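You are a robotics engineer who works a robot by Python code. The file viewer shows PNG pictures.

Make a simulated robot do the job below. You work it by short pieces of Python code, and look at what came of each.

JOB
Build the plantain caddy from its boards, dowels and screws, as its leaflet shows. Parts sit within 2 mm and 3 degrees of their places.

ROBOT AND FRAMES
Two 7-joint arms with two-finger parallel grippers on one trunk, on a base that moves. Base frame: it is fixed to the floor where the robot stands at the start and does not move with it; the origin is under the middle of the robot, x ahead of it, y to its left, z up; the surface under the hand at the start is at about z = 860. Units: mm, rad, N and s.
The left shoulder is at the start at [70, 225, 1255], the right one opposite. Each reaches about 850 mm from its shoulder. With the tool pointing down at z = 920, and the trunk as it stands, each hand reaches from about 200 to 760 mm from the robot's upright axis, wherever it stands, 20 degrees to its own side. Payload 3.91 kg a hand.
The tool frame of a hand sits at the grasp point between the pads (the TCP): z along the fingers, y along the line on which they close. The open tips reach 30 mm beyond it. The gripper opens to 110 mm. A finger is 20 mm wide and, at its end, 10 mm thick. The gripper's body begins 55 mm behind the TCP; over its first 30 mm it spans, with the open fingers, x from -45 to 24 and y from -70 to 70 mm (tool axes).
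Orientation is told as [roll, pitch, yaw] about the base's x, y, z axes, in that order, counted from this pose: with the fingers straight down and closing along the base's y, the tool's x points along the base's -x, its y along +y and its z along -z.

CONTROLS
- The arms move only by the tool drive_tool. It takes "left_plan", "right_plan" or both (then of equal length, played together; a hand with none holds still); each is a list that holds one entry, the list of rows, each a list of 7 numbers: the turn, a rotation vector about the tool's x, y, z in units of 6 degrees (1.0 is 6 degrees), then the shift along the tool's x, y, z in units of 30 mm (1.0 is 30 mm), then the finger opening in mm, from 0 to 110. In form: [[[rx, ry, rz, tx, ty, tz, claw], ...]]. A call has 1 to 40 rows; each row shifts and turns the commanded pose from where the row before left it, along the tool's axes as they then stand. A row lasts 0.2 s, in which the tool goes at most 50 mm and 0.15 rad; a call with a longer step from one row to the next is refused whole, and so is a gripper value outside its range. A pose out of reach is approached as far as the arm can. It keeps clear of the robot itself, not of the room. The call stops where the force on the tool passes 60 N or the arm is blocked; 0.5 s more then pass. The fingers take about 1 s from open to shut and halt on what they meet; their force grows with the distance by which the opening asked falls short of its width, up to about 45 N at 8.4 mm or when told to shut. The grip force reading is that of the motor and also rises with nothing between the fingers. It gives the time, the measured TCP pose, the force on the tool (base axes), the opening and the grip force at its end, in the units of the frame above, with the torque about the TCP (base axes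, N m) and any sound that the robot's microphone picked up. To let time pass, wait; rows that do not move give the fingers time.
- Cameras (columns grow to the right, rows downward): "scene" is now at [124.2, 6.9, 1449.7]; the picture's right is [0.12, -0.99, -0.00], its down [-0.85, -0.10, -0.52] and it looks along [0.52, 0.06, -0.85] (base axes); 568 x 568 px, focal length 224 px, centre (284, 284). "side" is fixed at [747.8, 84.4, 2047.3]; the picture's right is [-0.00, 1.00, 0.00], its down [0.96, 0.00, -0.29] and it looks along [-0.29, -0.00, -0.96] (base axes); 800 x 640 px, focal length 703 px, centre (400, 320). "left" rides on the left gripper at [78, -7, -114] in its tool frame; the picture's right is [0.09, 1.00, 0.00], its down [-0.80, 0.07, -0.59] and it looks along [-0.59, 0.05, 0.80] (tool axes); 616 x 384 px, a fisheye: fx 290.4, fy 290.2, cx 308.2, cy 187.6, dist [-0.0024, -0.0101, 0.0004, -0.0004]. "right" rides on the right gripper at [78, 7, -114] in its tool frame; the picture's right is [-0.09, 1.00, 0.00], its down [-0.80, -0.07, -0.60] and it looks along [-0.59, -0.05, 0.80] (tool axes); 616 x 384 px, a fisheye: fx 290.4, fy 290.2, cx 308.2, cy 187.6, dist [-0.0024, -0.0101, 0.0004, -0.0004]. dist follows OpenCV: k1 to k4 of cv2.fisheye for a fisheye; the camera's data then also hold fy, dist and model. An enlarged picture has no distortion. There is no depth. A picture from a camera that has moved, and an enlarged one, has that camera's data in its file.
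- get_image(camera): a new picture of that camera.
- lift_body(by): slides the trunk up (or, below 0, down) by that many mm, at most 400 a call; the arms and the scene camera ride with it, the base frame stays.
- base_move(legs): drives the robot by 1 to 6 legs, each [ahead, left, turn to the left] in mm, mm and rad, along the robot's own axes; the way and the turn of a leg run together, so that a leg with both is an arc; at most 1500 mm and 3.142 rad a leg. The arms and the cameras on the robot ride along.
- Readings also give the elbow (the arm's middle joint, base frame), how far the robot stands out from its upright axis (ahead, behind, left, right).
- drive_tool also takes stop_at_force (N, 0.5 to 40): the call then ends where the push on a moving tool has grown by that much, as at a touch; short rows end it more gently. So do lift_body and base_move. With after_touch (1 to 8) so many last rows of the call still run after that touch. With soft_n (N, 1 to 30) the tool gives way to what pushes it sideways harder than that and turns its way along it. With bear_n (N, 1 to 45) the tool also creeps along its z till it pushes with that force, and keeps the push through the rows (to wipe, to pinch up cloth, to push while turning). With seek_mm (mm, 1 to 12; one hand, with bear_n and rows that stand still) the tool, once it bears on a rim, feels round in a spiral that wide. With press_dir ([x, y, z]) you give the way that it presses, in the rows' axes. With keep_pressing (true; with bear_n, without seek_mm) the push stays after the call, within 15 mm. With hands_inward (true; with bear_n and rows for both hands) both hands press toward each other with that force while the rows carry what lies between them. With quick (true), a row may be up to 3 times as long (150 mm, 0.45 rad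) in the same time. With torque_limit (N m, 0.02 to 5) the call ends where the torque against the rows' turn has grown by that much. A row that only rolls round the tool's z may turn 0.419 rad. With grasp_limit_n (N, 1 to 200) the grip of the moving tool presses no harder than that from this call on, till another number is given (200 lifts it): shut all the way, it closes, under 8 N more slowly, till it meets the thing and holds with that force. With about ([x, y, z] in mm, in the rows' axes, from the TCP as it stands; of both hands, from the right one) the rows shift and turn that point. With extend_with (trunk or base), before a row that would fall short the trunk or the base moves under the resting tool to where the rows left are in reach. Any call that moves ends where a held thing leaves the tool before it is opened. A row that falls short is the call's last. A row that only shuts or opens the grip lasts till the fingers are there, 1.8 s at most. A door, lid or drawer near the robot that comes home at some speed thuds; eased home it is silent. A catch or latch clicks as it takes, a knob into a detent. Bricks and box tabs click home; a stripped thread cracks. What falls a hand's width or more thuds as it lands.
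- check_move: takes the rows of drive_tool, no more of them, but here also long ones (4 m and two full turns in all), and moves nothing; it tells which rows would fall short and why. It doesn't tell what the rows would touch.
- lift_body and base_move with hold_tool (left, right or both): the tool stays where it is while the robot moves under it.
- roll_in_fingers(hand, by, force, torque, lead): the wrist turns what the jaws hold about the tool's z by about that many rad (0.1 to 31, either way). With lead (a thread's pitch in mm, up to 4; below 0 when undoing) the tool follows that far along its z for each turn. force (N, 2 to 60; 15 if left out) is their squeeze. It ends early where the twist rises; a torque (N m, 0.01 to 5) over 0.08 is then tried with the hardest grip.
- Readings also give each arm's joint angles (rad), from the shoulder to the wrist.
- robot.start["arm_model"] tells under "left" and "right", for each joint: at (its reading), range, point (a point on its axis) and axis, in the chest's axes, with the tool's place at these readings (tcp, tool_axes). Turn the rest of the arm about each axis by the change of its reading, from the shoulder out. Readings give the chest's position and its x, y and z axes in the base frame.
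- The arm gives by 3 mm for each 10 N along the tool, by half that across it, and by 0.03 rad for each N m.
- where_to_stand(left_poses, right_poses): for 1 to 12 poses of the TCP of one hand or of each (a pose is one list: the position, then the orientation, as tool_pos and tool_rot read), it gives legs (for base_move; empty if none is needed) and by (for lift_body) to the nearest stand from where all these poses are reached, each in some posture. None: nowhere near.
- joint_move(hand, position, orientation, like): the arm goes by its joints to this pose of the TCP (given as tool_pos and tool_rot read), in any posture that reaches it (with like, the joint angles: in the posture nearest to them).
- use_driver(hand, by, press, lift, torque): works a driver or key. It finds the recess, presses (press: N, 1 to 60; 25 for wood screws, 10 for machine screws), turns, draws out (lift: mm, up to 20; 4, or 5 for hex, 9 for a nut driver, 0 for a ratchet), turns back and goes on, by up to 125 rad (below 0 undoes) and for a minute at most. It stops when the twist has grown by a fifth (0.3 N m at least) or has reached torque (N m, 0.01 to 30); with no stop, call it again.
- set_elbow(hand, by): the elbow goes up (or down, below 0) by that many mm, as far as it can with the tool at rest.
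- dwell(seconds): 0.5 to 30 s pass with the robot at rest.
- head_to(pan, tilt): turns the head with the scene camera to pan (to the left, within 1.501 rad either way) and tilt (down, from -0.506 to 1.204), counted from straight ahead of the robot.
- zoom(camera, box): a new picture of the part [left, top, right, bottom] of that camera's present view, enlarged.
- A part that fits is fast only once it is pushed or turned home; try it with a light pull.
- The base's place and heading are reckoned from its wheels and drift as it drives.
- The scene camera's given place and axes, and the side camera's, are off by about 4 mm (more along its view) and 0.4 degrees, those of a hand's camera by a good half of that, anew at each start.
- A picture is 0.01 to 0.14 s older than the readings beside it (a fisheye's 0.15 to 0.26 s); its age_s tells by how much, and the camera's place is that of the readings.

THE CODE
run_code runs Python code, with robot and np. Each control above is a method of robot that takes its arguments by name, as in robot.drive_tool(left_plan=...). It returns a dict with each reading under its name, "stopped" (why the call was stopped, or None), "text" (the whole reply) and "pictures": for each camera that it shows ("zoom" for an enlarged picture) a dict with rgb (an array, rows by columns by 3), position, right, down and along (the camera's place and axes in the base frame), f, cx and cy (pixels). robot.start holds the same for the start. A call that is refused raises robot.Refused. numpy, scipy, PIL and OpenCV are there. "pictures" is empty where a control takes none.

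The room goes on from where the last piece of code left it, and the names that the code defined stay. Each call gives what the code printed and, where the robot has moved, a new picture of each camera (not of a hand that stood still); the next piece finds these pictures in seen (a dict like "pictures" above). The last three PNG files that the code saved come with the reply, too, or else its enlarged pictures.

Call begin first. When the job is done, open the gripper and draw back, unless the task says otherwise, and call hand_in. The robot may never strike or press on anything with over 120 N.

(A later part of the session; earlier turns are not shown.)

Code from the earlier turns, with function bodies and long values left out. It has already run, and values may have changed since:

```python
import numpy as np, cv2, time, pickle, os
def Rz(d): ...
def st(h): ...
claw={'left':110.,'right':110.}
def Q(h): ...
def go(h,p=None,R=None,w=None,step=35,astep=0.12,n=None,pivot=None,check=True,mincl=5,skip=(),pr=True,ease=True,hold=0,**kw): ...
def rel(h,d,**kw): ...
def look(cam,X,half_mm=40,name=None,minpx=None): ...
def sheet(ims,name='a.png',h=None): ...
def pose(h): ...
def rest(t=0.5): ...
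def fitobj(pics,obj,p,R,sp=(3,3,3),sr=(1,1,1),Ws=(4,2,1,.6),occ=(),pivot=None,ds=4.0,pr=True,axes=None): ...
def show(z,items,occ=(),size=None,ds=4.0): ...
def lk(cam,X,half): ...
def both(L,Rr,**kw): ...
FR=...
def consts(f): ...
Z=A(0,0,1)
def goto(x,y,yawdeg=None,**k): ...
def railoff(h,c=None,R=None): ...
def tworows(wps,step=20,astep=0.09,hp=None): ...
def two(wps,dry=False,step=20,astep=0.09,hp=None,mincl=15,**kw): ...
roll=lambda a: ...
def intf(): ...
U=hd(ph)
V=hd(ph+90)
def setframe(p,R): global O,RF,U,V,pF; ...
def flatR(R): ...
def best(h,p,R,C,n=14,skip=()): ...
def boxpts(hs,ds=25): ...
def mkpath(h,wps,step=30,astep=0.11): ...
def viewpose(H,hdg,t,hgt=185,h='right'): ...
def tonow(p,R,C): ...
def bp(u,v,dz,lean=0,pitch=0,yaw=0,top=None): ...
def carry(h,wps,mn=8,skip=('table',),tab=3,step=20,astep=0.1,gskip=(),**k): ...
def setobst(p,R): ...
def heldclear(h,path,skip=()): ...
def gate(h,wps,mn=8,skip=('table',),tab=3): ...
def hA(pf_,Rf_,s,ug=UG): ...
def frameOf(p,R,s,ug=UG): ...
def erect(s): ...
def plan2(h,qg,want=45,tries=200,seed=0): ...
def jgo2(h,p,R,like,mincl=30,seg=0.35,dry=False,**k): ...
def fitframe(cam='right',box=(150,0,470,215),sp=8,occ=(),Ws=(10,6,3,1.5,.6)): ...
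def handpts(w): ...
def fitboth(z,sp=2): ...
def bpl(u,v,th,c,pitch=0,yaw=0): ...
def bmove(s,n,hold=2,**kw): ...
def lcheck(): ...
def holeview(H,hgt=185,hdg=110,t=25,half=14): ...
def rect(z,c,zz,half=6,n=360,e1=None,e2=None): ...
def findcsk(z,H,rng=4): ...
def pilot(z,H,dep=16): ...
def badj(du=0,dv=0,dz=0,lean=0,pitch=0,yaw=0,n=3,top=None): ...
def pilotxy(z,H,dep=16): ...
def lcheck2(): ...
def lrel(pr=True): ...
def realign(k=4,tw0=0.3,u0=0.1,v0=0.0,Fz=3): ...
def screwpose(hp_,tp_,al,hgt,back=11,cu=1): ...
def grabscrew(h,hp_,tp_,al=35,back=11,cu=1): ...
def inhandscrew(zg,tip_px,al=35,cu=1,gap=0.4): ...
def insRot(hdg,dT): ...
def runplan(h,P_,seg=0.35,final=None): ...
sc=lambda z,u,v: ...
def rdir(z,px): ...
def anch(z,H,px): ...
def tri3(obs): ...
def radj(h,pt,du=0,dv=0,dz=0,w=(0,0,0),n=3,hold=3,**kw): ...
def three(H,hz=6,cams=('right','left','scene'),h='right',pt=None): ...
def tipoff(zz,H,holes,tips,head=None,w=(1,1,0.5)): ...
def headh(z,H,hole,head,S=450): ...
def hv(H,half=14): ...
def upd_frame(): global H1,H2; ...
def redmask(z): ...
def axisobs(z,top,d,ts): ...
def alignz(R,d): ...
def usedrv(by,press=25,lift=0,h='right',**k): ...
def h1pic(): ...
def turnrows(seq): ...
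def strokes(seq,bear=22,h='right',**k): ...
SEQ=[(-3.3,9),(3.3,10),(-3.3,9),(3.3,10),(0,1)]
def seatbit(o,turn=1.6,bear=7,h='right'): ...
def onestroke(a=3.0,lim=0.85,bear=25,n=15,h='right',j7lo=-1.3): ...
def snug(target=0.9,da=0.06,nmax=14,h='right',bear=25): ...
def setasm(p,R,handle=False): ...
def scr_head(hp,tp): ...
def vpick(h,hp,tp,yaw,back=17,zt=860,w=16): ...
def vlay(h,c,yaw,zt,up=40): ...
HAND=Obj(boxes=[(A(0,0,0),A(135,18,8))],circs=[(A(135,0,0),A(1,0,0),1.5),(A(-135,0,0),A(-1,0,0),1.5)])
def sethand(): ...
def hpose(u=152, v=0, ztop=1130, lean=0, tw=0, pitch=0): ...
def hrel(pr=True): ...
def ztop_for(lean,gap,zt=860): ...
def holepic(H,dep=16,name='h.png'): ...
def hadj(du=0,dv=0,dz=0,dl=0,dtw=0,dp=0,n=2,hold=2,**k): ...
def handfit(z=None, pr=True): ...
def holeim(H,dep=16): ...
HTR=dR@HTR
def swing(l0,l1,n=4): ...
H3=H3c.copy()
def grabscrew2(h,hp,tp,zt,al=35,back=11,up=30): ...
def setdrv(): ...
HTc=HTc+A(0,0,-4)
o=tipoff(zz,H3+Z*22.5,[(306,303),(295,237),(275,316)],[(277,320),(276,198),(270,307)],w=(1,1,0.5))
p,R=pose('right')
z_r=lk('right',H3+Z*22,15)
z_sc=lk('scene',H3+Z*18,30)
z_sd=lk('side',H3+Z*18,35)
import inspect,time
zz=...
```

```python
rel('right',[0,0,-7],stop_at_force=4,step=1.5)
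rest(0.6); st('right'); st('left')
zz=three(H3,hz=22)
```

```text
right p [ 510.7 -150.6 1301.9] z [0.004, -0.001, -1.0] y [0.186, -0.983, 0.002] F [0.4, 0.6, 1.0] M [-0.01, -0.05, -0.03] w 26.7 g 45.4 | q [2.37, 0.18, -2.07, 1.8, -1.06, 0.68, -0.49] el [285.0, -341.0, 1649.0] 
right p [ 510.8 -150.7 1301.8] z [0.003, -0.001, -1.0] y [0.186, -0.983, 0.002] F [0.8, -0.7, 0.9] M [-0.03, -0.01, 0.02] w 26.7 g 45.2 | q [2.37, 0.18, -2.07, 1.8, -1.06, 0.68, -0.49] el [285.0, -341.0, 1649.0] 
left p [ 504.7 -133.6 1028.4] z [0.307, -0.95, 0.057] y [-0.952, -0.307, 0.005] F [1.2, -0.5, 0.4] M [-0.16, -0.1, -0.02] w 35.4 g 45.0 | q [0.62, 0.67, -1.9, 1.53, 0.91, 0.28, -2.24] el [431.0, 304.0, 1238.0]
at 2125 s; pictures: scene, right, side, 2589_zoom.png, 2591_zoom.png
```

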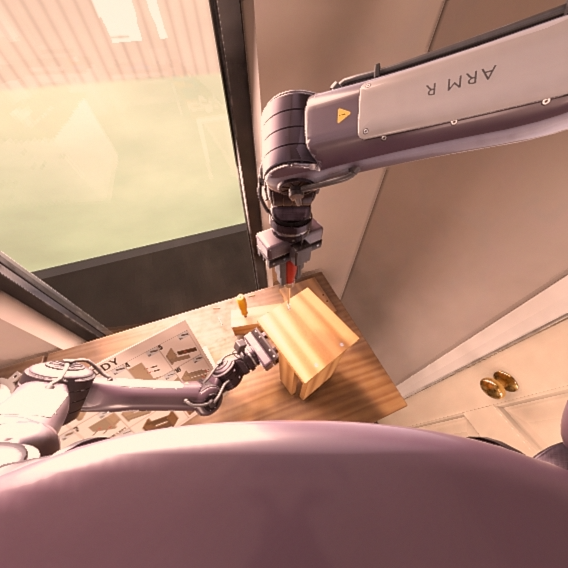

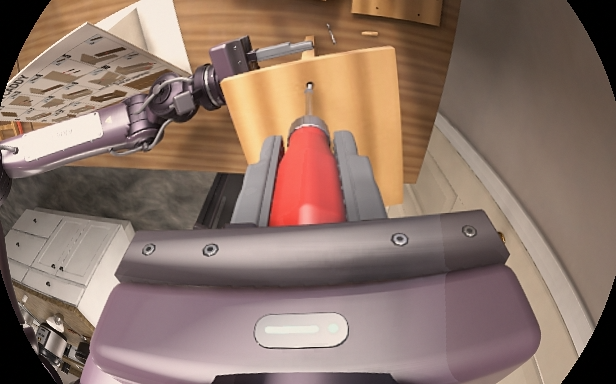

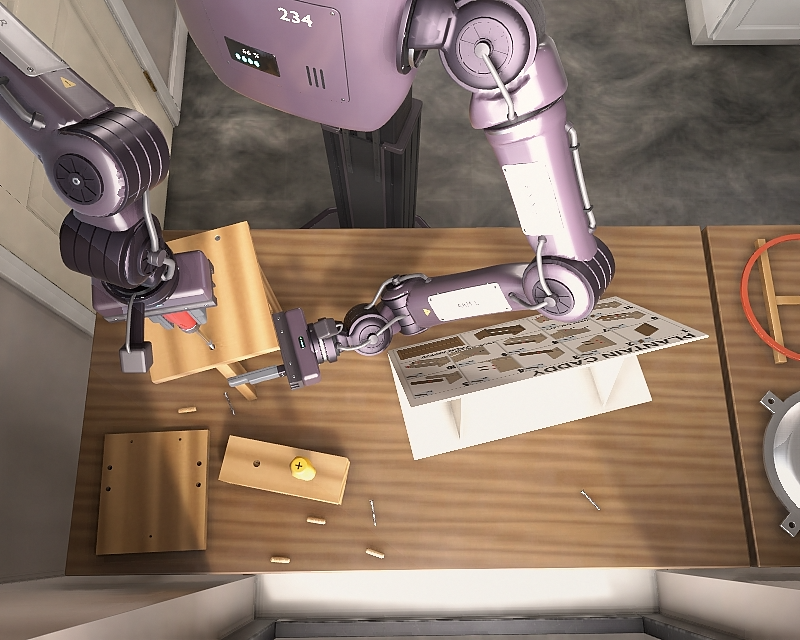

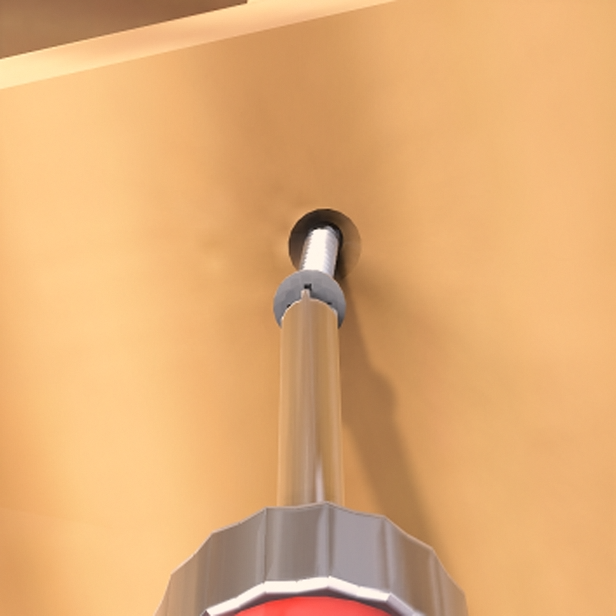

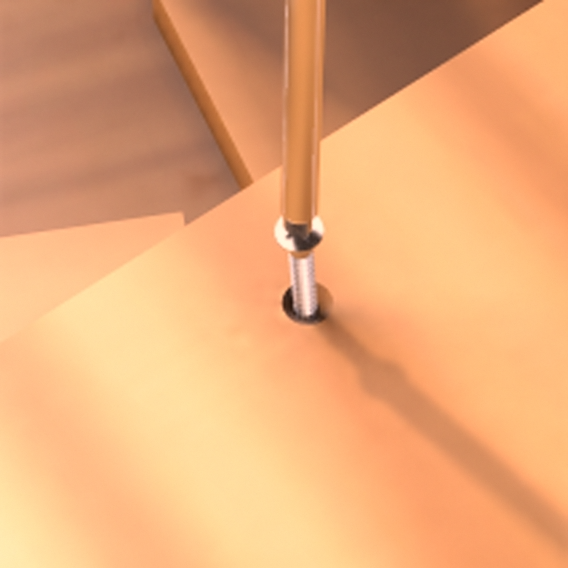

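```python
rel('right',-0.7*U-1.3*V+np.array([0,0,-1.0]),stop_at_force=5,step=1.0)
st('right')
strokes([(0,5),(2.4,14),(0,2)],bear=22)
st('right'); st('left')
zz=three(H3,hz=22)
```

```text
right p [ 511. -153. 1301.] z [0.003, 0.001, -1.0] y [0.186, -0.983, 0.0] F [0.2, -0.1, 2.8] M [0.04, 0.03, 0.03] w 26.7 g 44.5 | q [2.37, 0.18, -2.07, 1.8, -1.06, 0.68, -0.49] el [285.0, -341.0, 1647.0] 
right p [ 511. -153. 1301.] z [0.003, 0.001, -1.0] y [0.186, -0.983, 0.0] F [0.2, -0.1, 2.8] M [0.04, 0.03, 0.03] w 26.7 g 44.5 | q [2.37, 0.18, -2.07, 1.8, -1.06, 0.68, -0.49] el [285.0, -341.0, 1647.0] 
right p [ 510.1 -152.5 1301.8] z [0.007, -0.004, -1.0] y [-0.806, 0.591, -0.008] F [-0.6, -0.7, 23.0] M [-0.08, 0.15, 0.08] w 26.7 g 45.7 | q [2.07, 0.26, -1.75, 1.73, -1.45, 0.46, 1.75] el [323.0, -377.0, 1578.0] 
right p [ 510.1 -152.5 1301.8] z [0.007, -0.004, -1.0] y [-0.806, 0.591, -0.008] F [-0.6, -0.7, 23.0] M [-0.08, 0.15, 0.08] w 26.7 g 45.7 | q [2.07, 0.26, -1.75, 1.73, -1.45, 0.46, 1.75] el [323.0, -377.0, 1578.0] 
left p [ 504.5 -133.6 1028.4] z [0.306, -0.95, 0.059] y [-0.952, -0.306, 0.004] F [2.3, 0.5, 0.4] M [0.04, -0.03, -0.05] w 35.4 g 44.9 | q [0.63, 0.67, -1.9, 1.52, 0.91, 0.28, -2.23] el [430.0, 304.0, 1237.0]
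at 2130 s; pictures: scene, right, side, 2595_zoom.png, 2597_zoom.png
```

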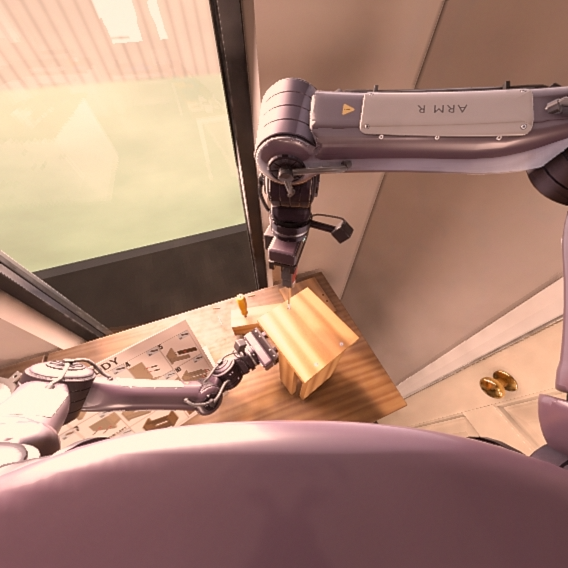

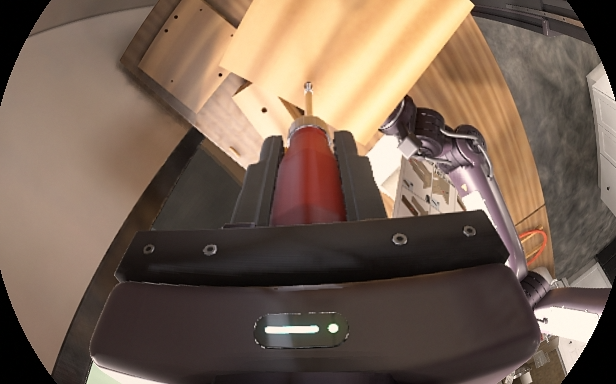

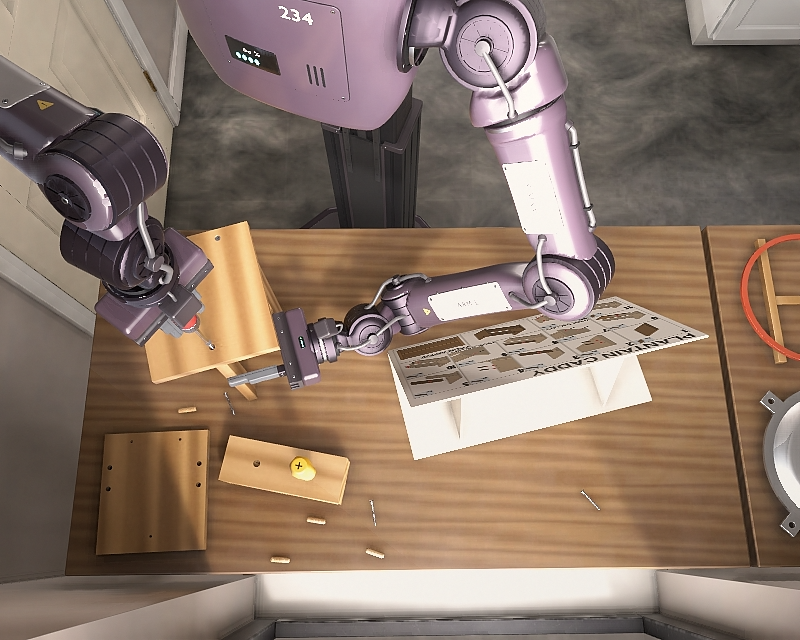

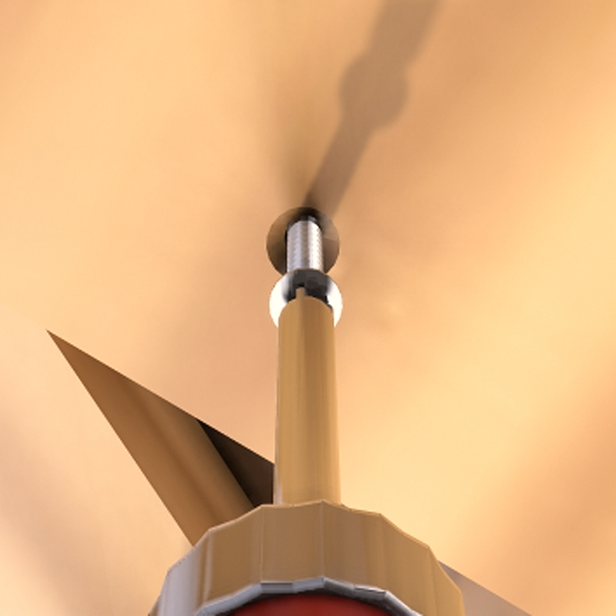

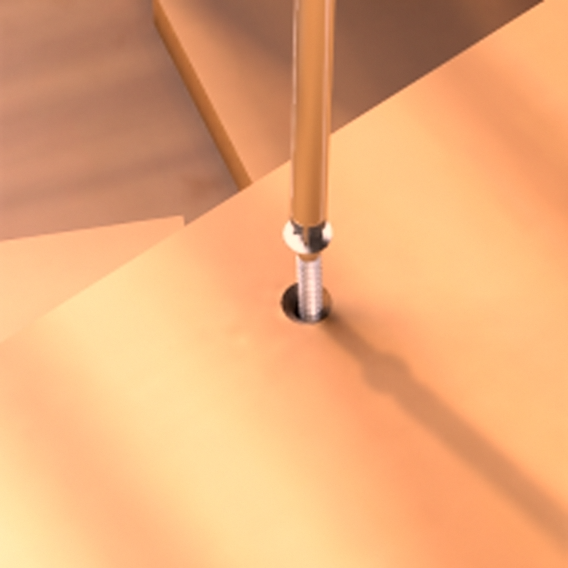

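```python
for i in range(2):
    strokes(SEQ,bear=25)
st('left')
zz=three(H3,hz=18)
```

```text
right p [ 511.  -153.3 1297.1] z [0.002, -0.002, -1.0] y [-0.806, 0.591, -0.003] F [-1.5, -1.6, 22.6] M [-0.18, 0.16, 0.1] w 26.7 g 45.3 | q [2.02, 0.26, -1.7, 1.72, -1.5, 0.43, 1.74] el [328.0, -382.0, 1569.0] 
right p [ 510.2 -151.8 1296.8] z [0.001, -0.002, -1.0] y [-0.805, 0.593, -0.002] F [-2.2, -1.9, 24.9] M [-0.21, 0.17, 0.18] w 26.7 g 45.1 | q [2.02, 0.26, -1.7, 1.72, -1.49, 0.42, 1.74] el [326.0, -380.0, 1565.0] 
left p [ 504.5 -133.1 1028.4] z [0.306, -0.95, 0.057] y [-0.952, -0.306, 0.006] F [4.0, 0.6, 0.9] M [0.01, 0.02, -0.08] w 35.4 g 45.4 | q [0.63, 0.67, -1.9, 1.52, 0.91, 0.28, -2.23] el [431.0, 304.0, 1236.0]
at 2147 s; pictures: scene, right, side, 2601_zoom.png, 2603_zoom.png
```

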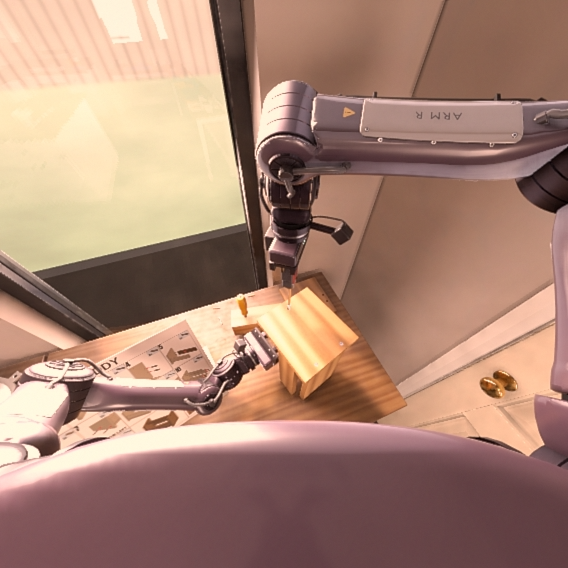

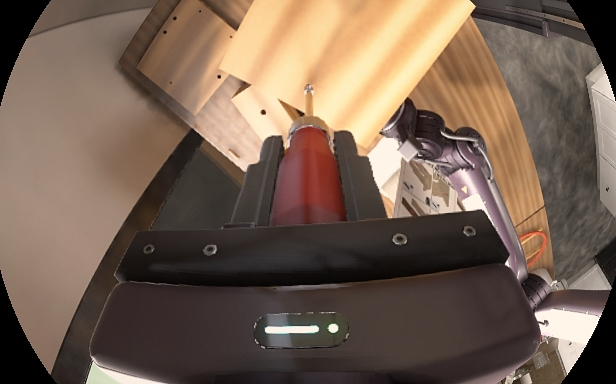

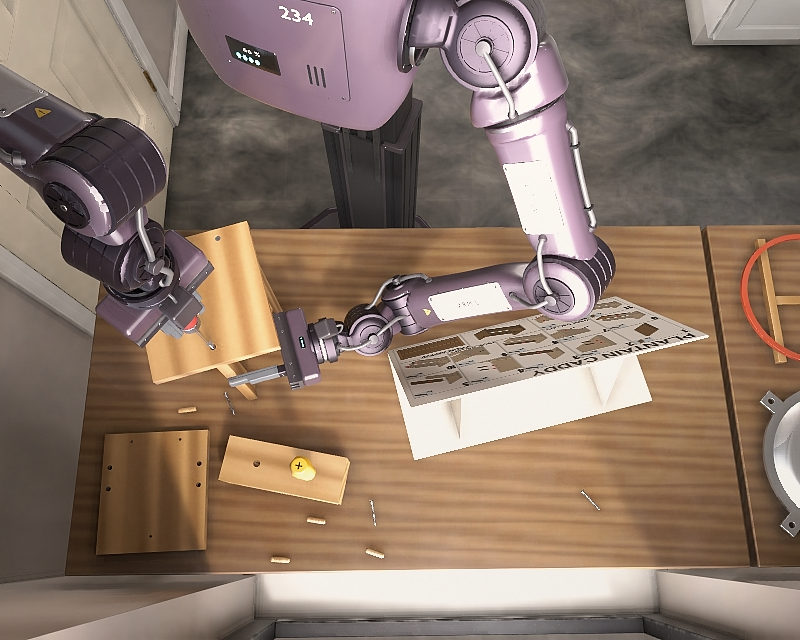

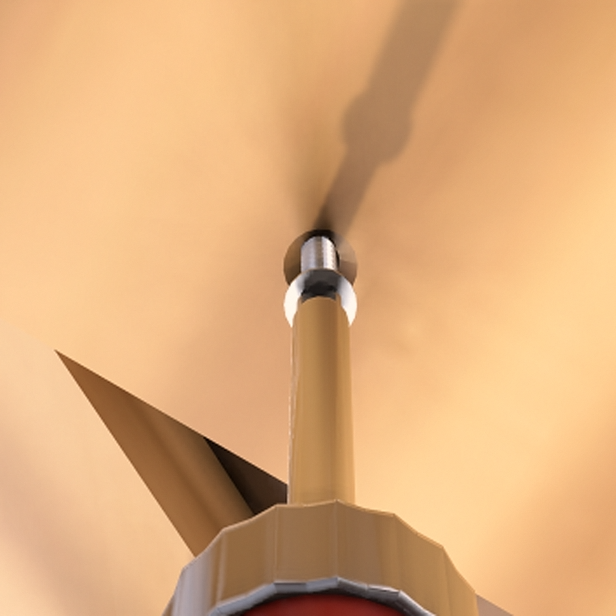

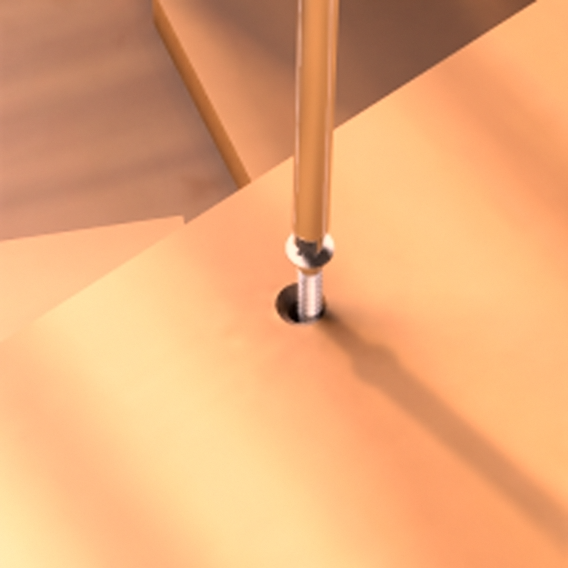

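```python
ims=[]
z1=look('right',H3+[0,0,4],14); ims.append(z1)
z2=look('scene',H3+[0,0,4],25); ims.append(z2)
z3=look('side',H3+[0,0,4],40); ims.append(z3)
strokes([(-1.65,6),(0,2)],bear=15)
rest(0.6)
z4=look('right',H3+[0,0,4],14); ims.append(z4)
strokes([(-1.65,6),(0,2)],bear=15)
rest(0.6)
z5=look('right',H3+[0,0,4],14); ims.append(z5)
z6=look('scene',H3+[0,0,4],25); ims.append(z6)
sheet([z['rgb'] for z in ims[:3]],'a.png',h=500); sheet([z['rgb'] for z in ims[3:]],'b.png',h=500)
for z in ims: print(np.round(z['position']),np.round(z['right'],2),z['f'],z['rgb'].shape)
st('left')
```

```text
right p [ 511.2 -152.  1296.9] z [-0.005, -0.0, -1.0] y [-0.532, -0.847, 0.003] F [-1.6, 0.0, 13.2] M [0.01, 0.15, 0.02] w 26.7 g 44.7 | q [2.12, 0.25, -1.81, 1.74, -1.38, 0.5, 0.12] el [320.0, -372.0, 1590.0] 
right p [ 510.8 -152.  1296.9] z [-0.001, -0.003, -1.0] y [0.888, -0.46, 0.0] F [-1.0, -1.9, 13.3] M [-0.19, 0.23, -0.04] w 26.7 g 45.2 | q [2.25, 0.22, -1.96, 1.77, -1.21, 0.6, -1.47] el [302.0, -361.0, 1625.0] 
[ 458. -211. 1412.] [-0.75  0.66 -0.  ] 2298.0 (616, 616, 3)
[ 226.  -42. 1644.] [-0.33 -0.94  0.  ] 3591.8 (568, 568, 3)
[ 748.   84. 2047.] [-0.  1.  0.] 7660.0 (640, 800, 3)
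[ 574. -199. 1412.] [-0.6 -0.8  0. ] 2298.0 (616, 616, 3)
[ 553.  -85. 1412.] [ 0.84 -0.54  0.  ] 2298.0 (616, 616, 3)
[ 227.  -42. 1644.] [-0.33 -0.94  0.  ] 3591.8 (568, 568, 3)
left p [ 504.5 -133.2 1028.4] z [0.311, -0.949, 0.054] y [-0.95, -0.311, 0.006] F [1.4, 0.8, 0.7] M [0.02, 0.05, 0.04] w 35.4 g 44.9 | q [0.62, 0.67, -1.9, 1.53, 0.91, 0.28, -2.23] el [433.0, 305.0, 1236.0]
at 2152 s; pictures: scene, right, side, a.png, b.png
```

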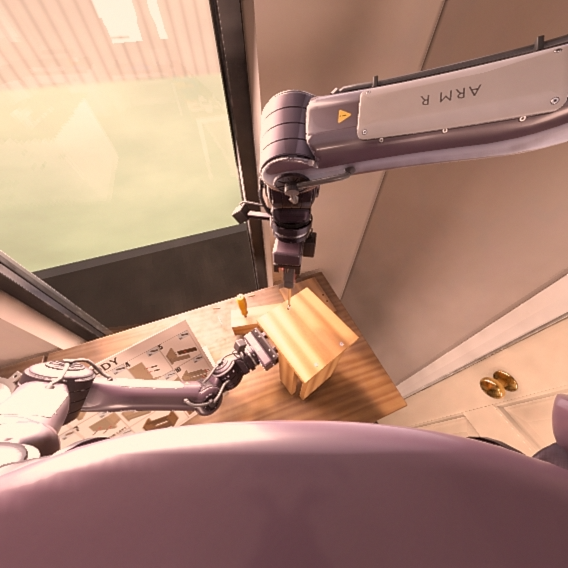

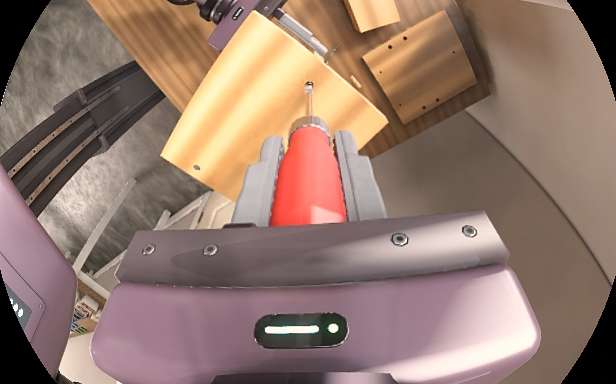

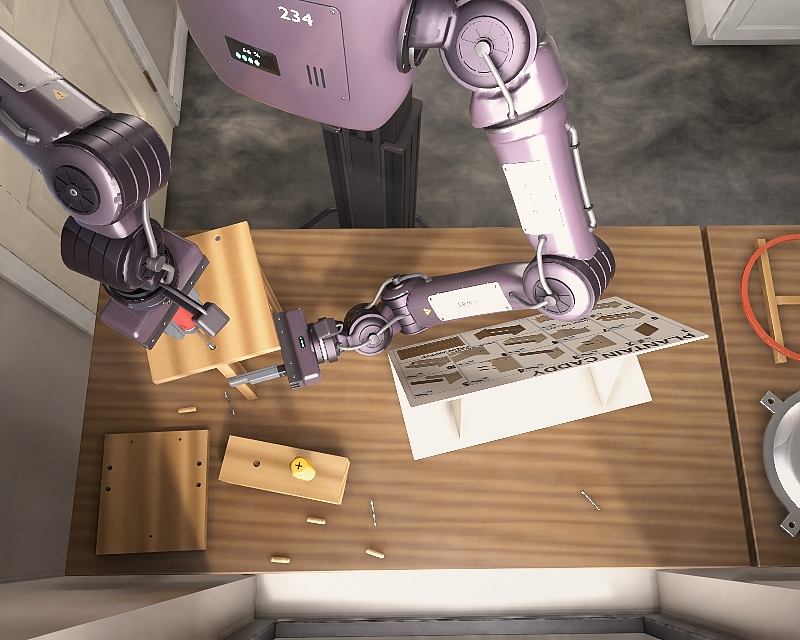

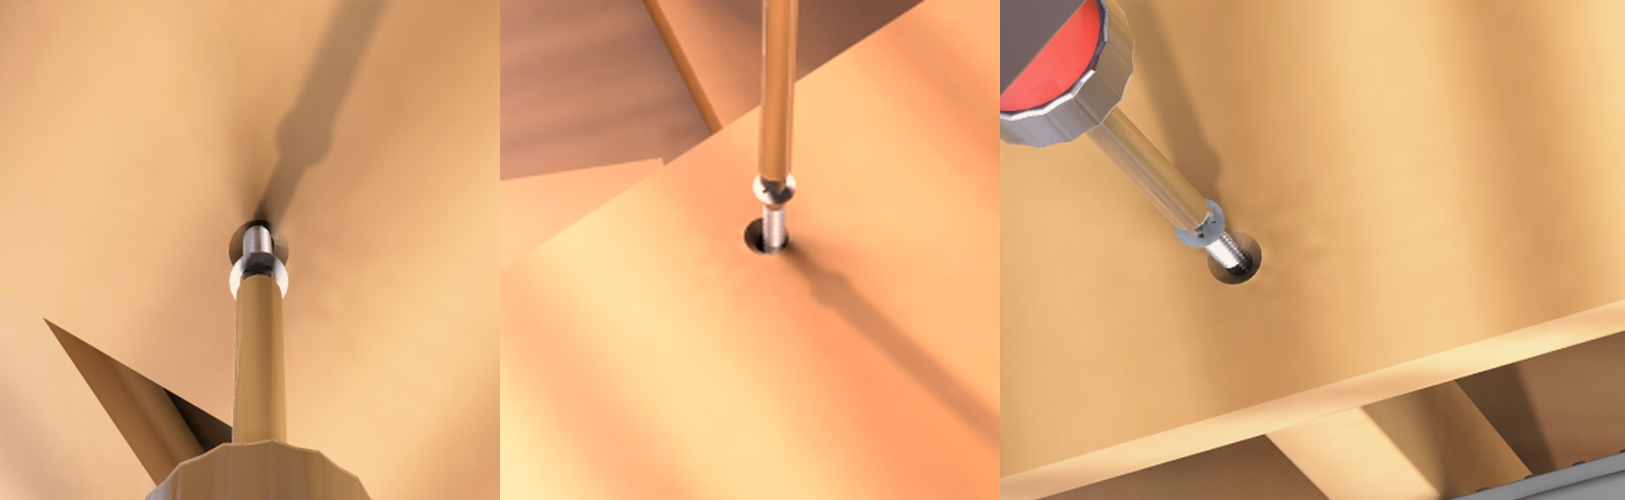

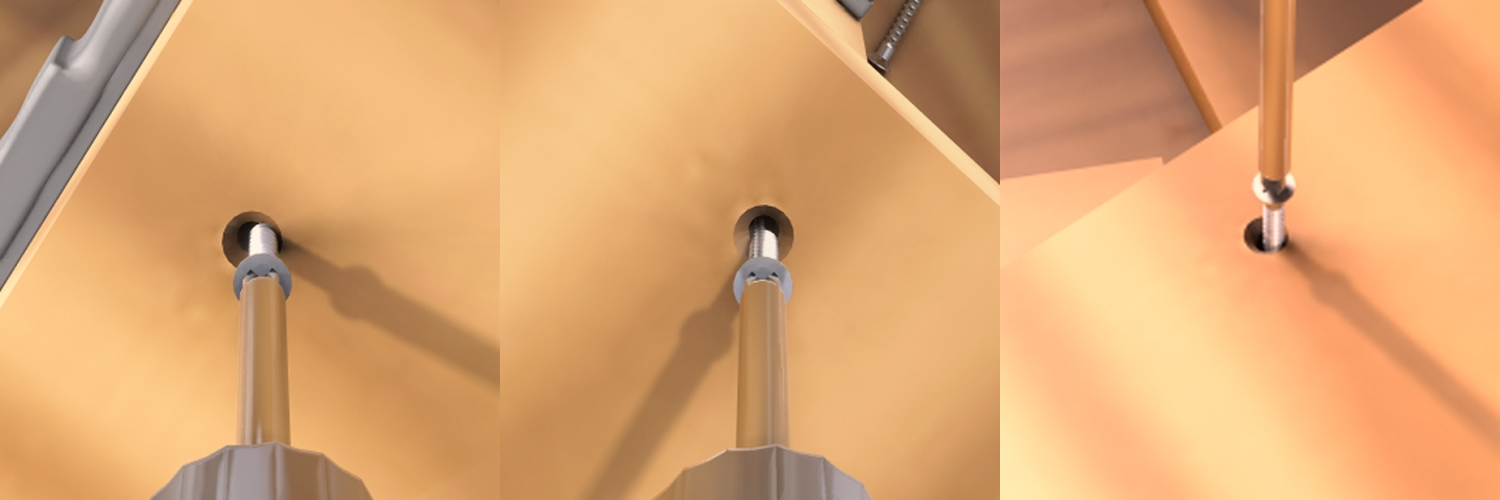

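```python
strokes([(1.65,8),(0,2)],bear=20)   # forward half stroke, back to the view across the offset
hrel()
print(HTc,HTR)
import dis
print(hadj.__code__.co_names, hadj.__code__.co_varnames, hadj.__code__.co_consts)
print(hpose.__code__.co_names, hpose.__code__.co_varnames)
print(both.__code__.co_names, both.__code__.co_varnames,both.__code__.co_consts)
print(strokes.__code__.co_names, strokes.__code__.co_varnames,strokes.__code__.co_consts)
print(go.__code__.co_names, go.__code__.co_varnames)
```

```text
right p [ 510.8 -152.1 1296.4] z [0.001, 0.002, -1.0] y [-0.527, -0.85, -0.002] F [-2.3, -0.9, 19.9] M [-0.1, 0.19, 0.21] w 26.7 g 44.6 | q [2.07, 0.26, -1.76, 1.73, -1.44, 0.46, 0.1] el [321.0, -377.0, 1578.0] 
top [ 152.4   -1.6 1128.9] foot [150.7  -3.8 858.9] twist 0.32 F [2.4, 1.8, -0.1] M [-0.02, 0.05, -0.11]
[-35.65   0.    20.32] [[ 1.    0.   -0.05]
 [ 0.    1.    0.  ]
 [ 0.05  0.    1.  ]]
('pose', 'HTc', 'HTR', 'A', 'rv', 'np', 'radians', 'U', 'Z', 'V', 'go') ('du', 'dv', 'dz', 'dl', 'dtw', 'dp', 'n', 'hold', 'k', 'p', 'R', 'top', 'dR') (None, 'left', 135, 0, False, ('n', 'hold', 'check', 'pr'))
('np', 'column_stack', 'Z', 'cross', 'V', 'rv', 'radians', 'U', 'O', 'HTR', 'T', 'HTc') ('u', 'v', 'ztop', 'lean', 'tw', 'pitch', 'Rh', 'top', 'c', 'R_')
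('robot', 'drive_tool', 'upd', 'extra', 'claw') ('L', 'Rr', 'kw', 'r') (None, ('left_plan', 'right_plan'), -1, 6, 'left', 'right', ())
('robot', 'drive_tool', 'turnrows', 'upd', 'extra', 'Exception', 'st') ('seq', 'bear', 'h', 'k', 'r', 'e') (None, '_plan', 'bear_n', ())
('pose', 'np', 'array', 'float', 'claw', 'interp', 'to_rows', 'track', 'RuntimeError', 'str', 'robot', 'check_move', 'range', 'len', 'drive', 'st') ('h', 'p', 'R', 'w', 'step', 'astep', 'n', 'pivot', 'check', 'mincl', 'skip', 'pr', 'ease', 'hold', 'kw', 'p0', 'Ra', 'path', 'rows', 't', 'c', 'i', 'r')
at 2155 s; pictures: scene, right, side
```

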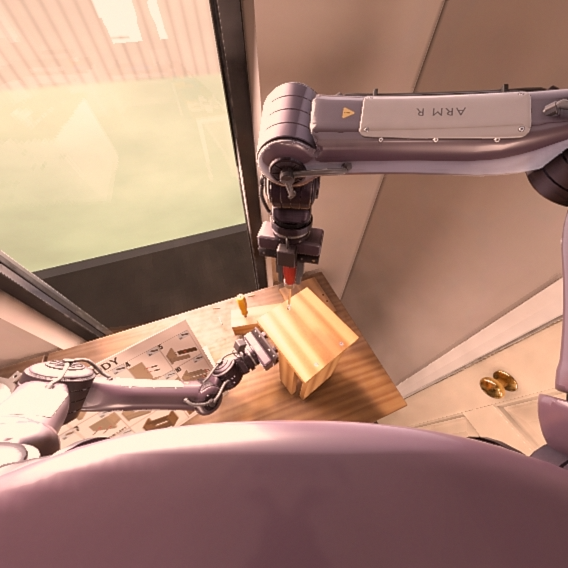

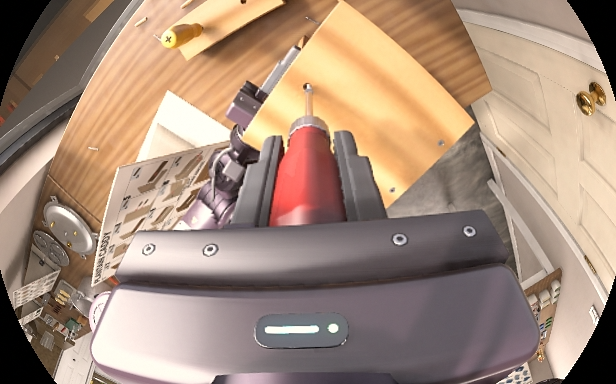

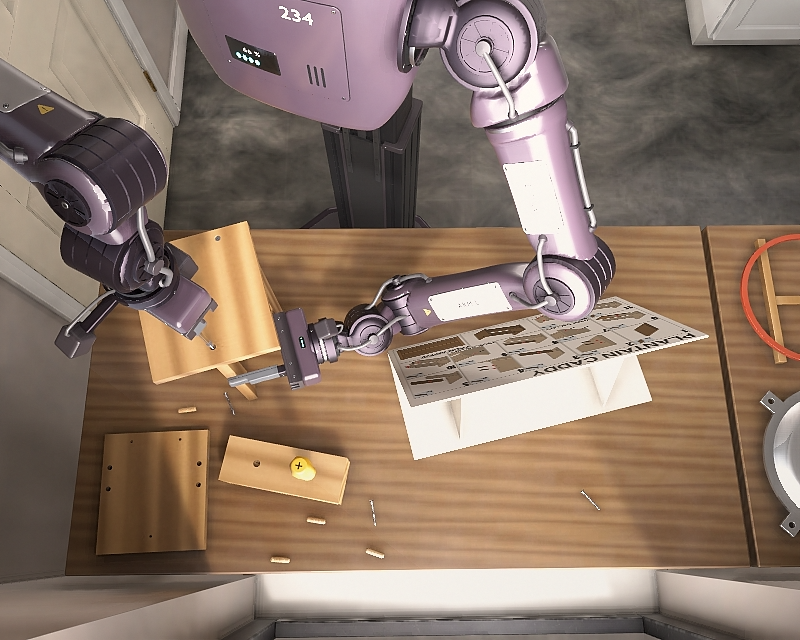

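```python
strokes([(-0.1,2),(0,3)],bear=6)
za=look('right',H3+[0,0,4],14); zb=look('scene',H3+[0,0,4],25)
d=1.3*U+1.0*V
pl,Rl=pose('left'); pr_,Rr_=pose('right')
rowL=[0,0,0,*(Rl.T@d/30/2),claw['left'] if isinstance(claw,dict) else 0]
print(claw)
rowR=[0,0,0,*(Rr_.T@d/30/2),claw['right']]
zl=[0,0,0,0,0,0,claw['left']]; zr=[0,0,0,0,0,0,claw['right']]
both([rowL,rowL,zl,zl],[rowR,rowR,zr,zr])
rest(0.6); st('left'); st('right'); hrel()
zc=look('right',H3+[0,0,4],14); zd=look('scene',H3+[0,0,4],25)
sheet([z['rgb'][150:450,150:450] for z in (za,zc)]+[z['rgb'][150:400,150:450] for z in (zb,zd)],'a.png',h=450)
```

```text
right p [ 510.7 -152.2 1296.6] z [0.001, -0.003, -1.0] y [-0.441, -0.898, 0.002] F [0.0, -0.4, 6.3] M [-0.09, 0.15, 0.01] w 26.7 g 44.9 | q [2.08, 0.26, -1.76, 1.74, -1.44, 0.47, 0.01] el [321.0, -376.0, 1580.0] 
{'left': 0, 'right': 0.0}
left p [ 504.1 -132.6 1028.5] z [0.306, -0.95, 0.058] y [-0.952, -0.306, 0.008] F [-0.8, -2.3, 0.4] M [-0.03, 0.02, -0.03] w 35.4 g 45.3 | q [0.62, 0.68, -1.9, 1.53, 0.91, 0.29, -2.23] el [432.0, 305.0, 1235.0] 
right p [ 510.3 -151.2 1297.4] z [-0.001, 0.003, -1.0] y [-0.443, -0.897, -0.002] F [-0.6, -0.2, 6.4] M [-0.03, 0.1, -0.01] w 26.7 g 44.9 | q [2.11, 0.25, -1.8, 1.74, -1.39, 0.5, 0.02] el [321.0, -374.0, 1589.0] 
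top [ 152.2   -0.6 1129.1] foot [150.2  -3.7 859.1] twist 0.32 F [-0.8, -2.3, 0.4] M [-0.03, 0.02, -0.03]
at 2158 s; pictures: scene, right, side, a.png
```

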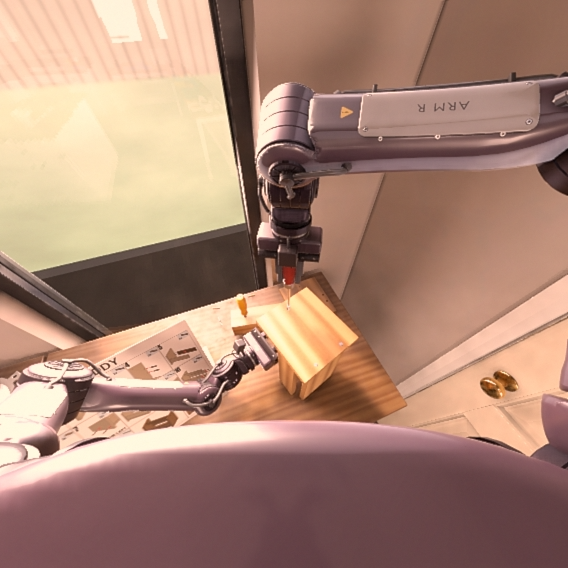

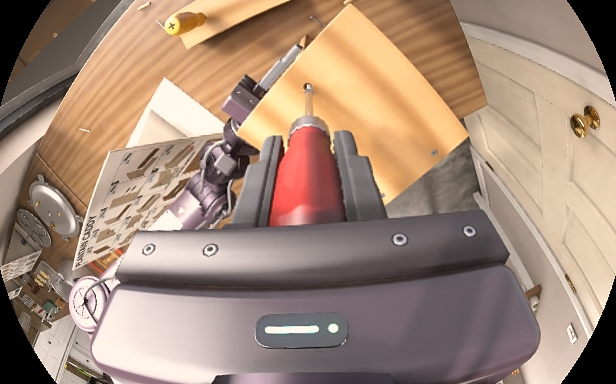

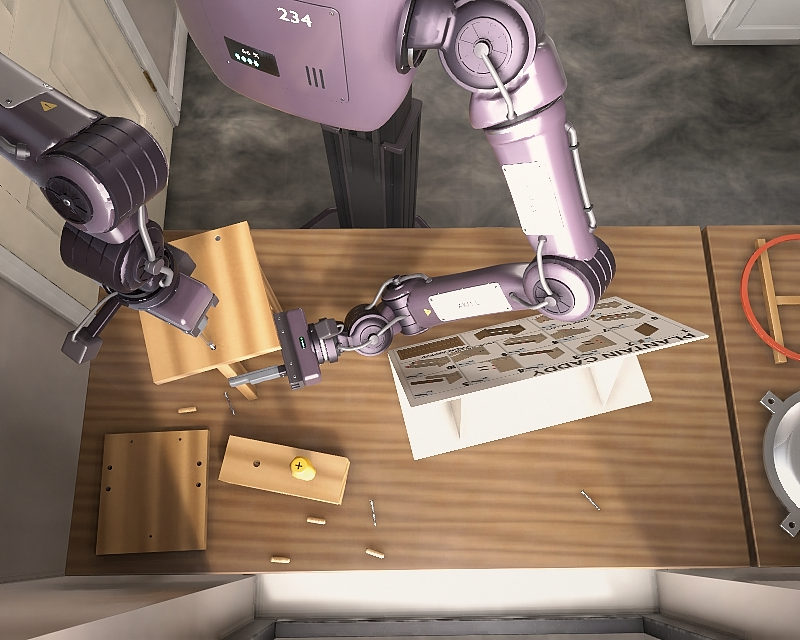

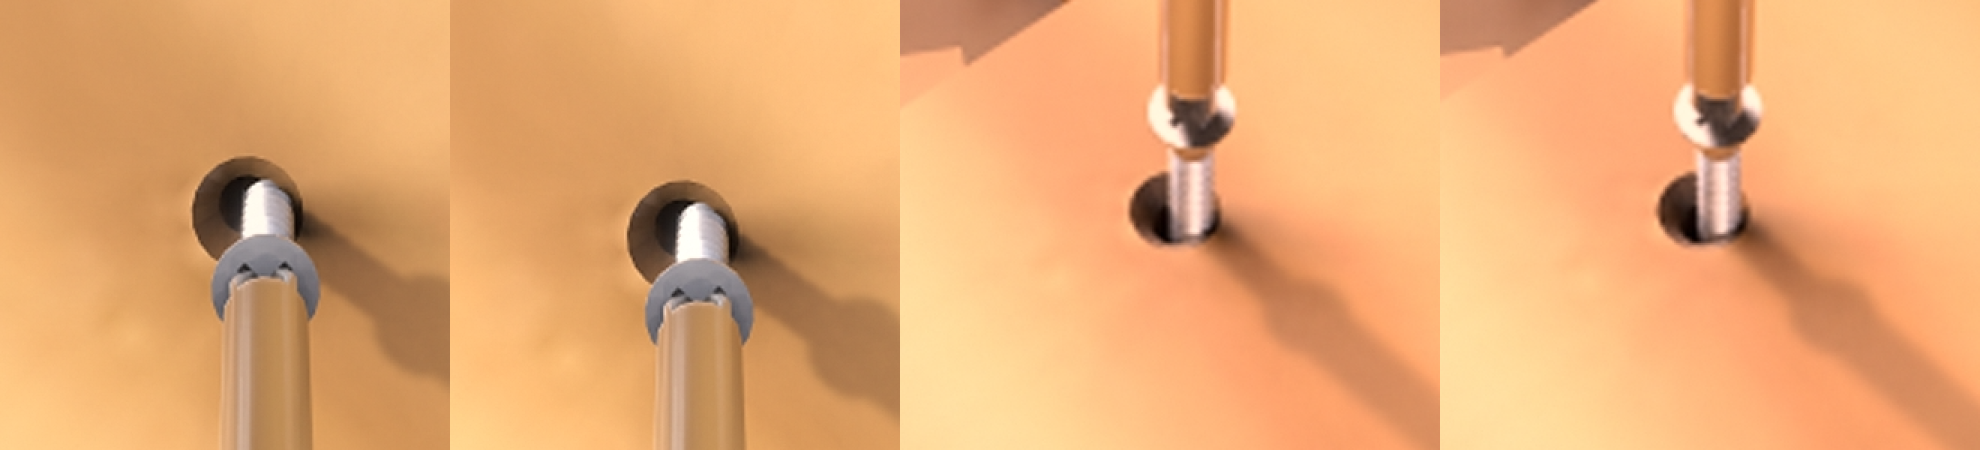

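```python
strokes([(0,4),(1.75,8),(0,1)],bear=24)
for i in range(3):
    strokes(SEQ,bear=25)
    hrel()
za=look('right',H3+[0,0,4],14); zb=look('scene',H3+[0,0,4],25); zc=look('side',H3+[0,0,4],40)
sheet([za['rgb'][150:450,150:450],zb['rgb'][150:400,150:450],zc['rgb'][200:450,250:550]],'a.png',h=450)
```

```text
right p [ 509.8 -149.5 1295.9] z [0.002, -0.001, -1.0] y [-0.808, 0.589, -0.002] F [-0.5, -1.7, 22.5] M [-0.13, 0.17, 0.17] w 26.7 g 45.7 | q [2.02, 0.26, -1.7, 1.71, -1.49, 0.42, 1.74] el [331.0, -377.0, 1567.0] 
right p [ 511.4 -150.6 1295.8] z [0.005, -0.002, -1.0] y [-0.806, 0.591, -0.005] F [-1.5, -0.3, 23.5] M [-0.05, 0.17, 0.22] w 26.7 g 44.7 | q [2.02, 0.26, -1.7, 1.72, -1.49, 0.42, 1.74] el [326.0, -374.0, 1565.0] 
top [ 153.8    1.2 1129.2] foot [151.7  -2.1 859.2] twist 0.26 F [1.8, -1.4, -0.5] M [-0.14, 0.02, -0.21]
right p [ 511.9 -150.8 1293.7] z [0.004, -0.005, -1.0] y [-0.808, 0.589, -0.006] F [-1.3, -2.4, 24.7] M [-0.21, 0.23, 0.28] w 26.7 g 44.6 | q [2.01, 0.26, -1.7, 1.72, -1.5, 0.41, 1.74] el [330.0, -379.0, 1563.0] 
top [ 154.1    1.  1129.2] foot [151.8  -2.  859.2] twist 0.26 F [2.0, 0.4, -0.1] M [-0.04, 0.08, -0.21]
right p [ 511.7 -149.8 1289.8] z [0.002, -0.0, -1.0] y [-0.806, 0.591, -0.002] F [-1.8, -1.2, 21.9] M [-0.14, 0.18, 0.29] w 26.7 g 45.5 | q [2.01, 0.26, -1.7, 1.72, -1.49, 0.41, 1.74] el [332.0, -377.0, 1563.0] 
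top [ 154.1    0.8 1129.1] foot [152.   -1.6 859.2] twist -0.08 F [1.8, 2.4, -0.2] M [0.26, 0.18, -0.21]
at 2186 s; pictures: scene, right, side, a.png
```

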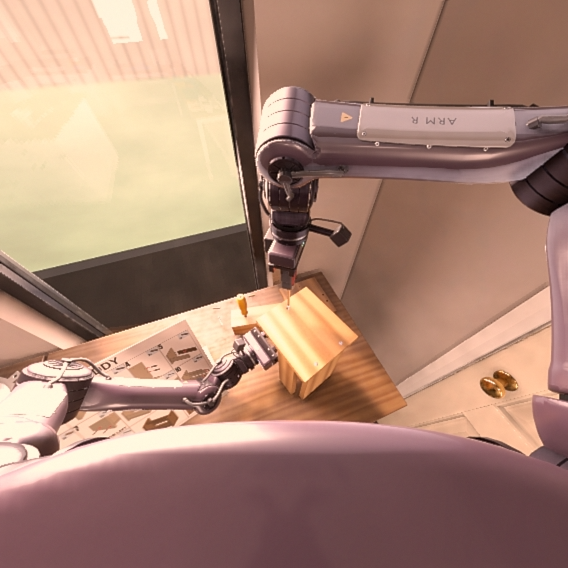

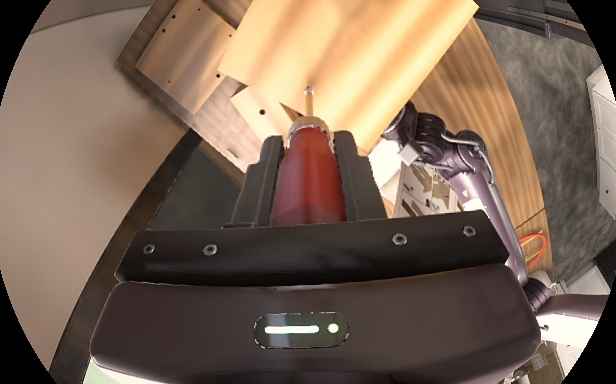

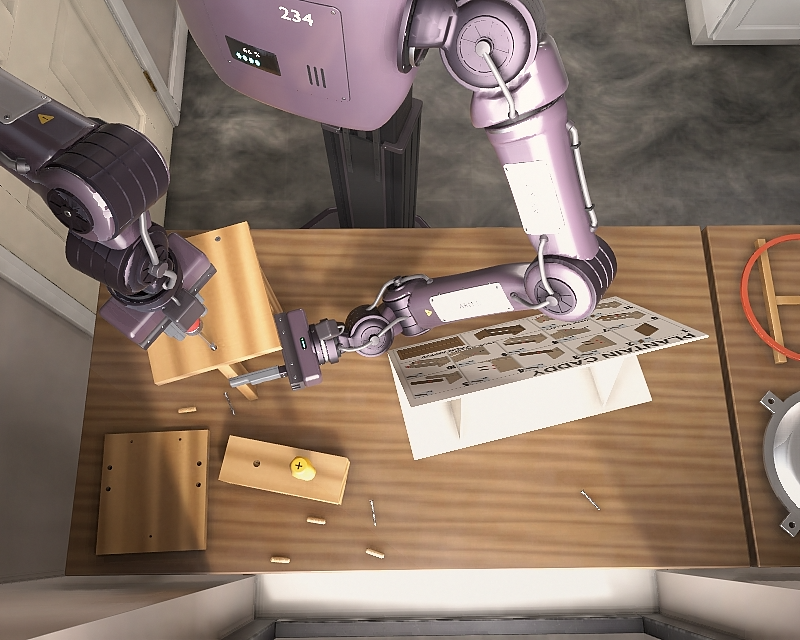

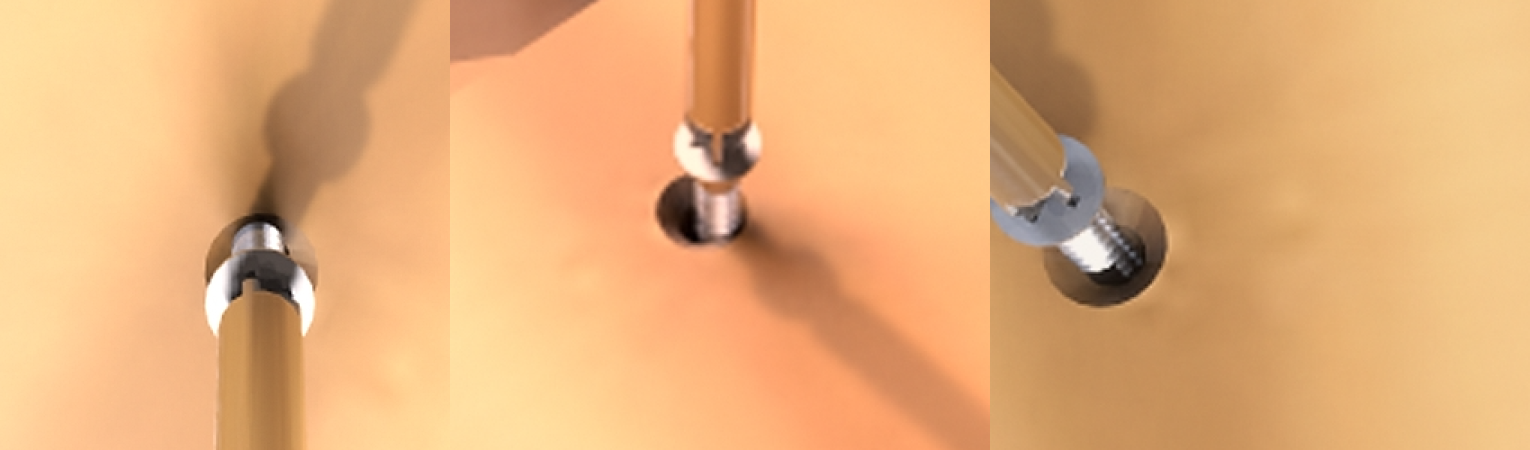

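```python
r=robot.get_image(camera='left')
from PIL import Image
Image.fromarray(r['pictures']['left']['rgb']).resize((1232,768)).save('a.png')
z=look('side',H3+[0,0,-100],130)
Image.fromarray(z['rgb']).save('b.png')
print(type(FR),type(HAND),[k for k in vars(HAND)])
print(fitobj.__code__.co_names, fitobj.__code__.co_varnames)
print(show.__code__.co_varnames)
```

```text
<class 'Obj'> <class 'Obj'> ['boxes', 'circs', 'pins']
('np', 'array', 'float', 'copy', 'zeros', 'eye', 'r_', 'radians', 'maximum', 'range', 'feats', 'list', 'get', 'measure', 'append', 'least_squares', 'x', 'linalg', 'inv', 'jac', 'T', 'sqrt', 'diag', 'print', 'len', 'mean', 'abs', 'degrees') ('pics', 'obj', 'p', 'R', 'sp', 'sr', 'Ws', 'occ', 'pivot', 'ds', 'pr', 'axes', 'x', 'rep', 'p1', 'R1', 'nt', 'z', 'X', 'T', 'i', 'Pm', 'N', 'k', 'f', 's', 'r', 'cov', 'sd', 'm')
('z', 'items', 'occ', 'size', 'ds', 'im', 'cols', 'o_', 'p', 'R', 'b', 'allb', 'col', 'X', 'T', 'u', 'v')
at 2186 s; pictures: a.png, b.png
```

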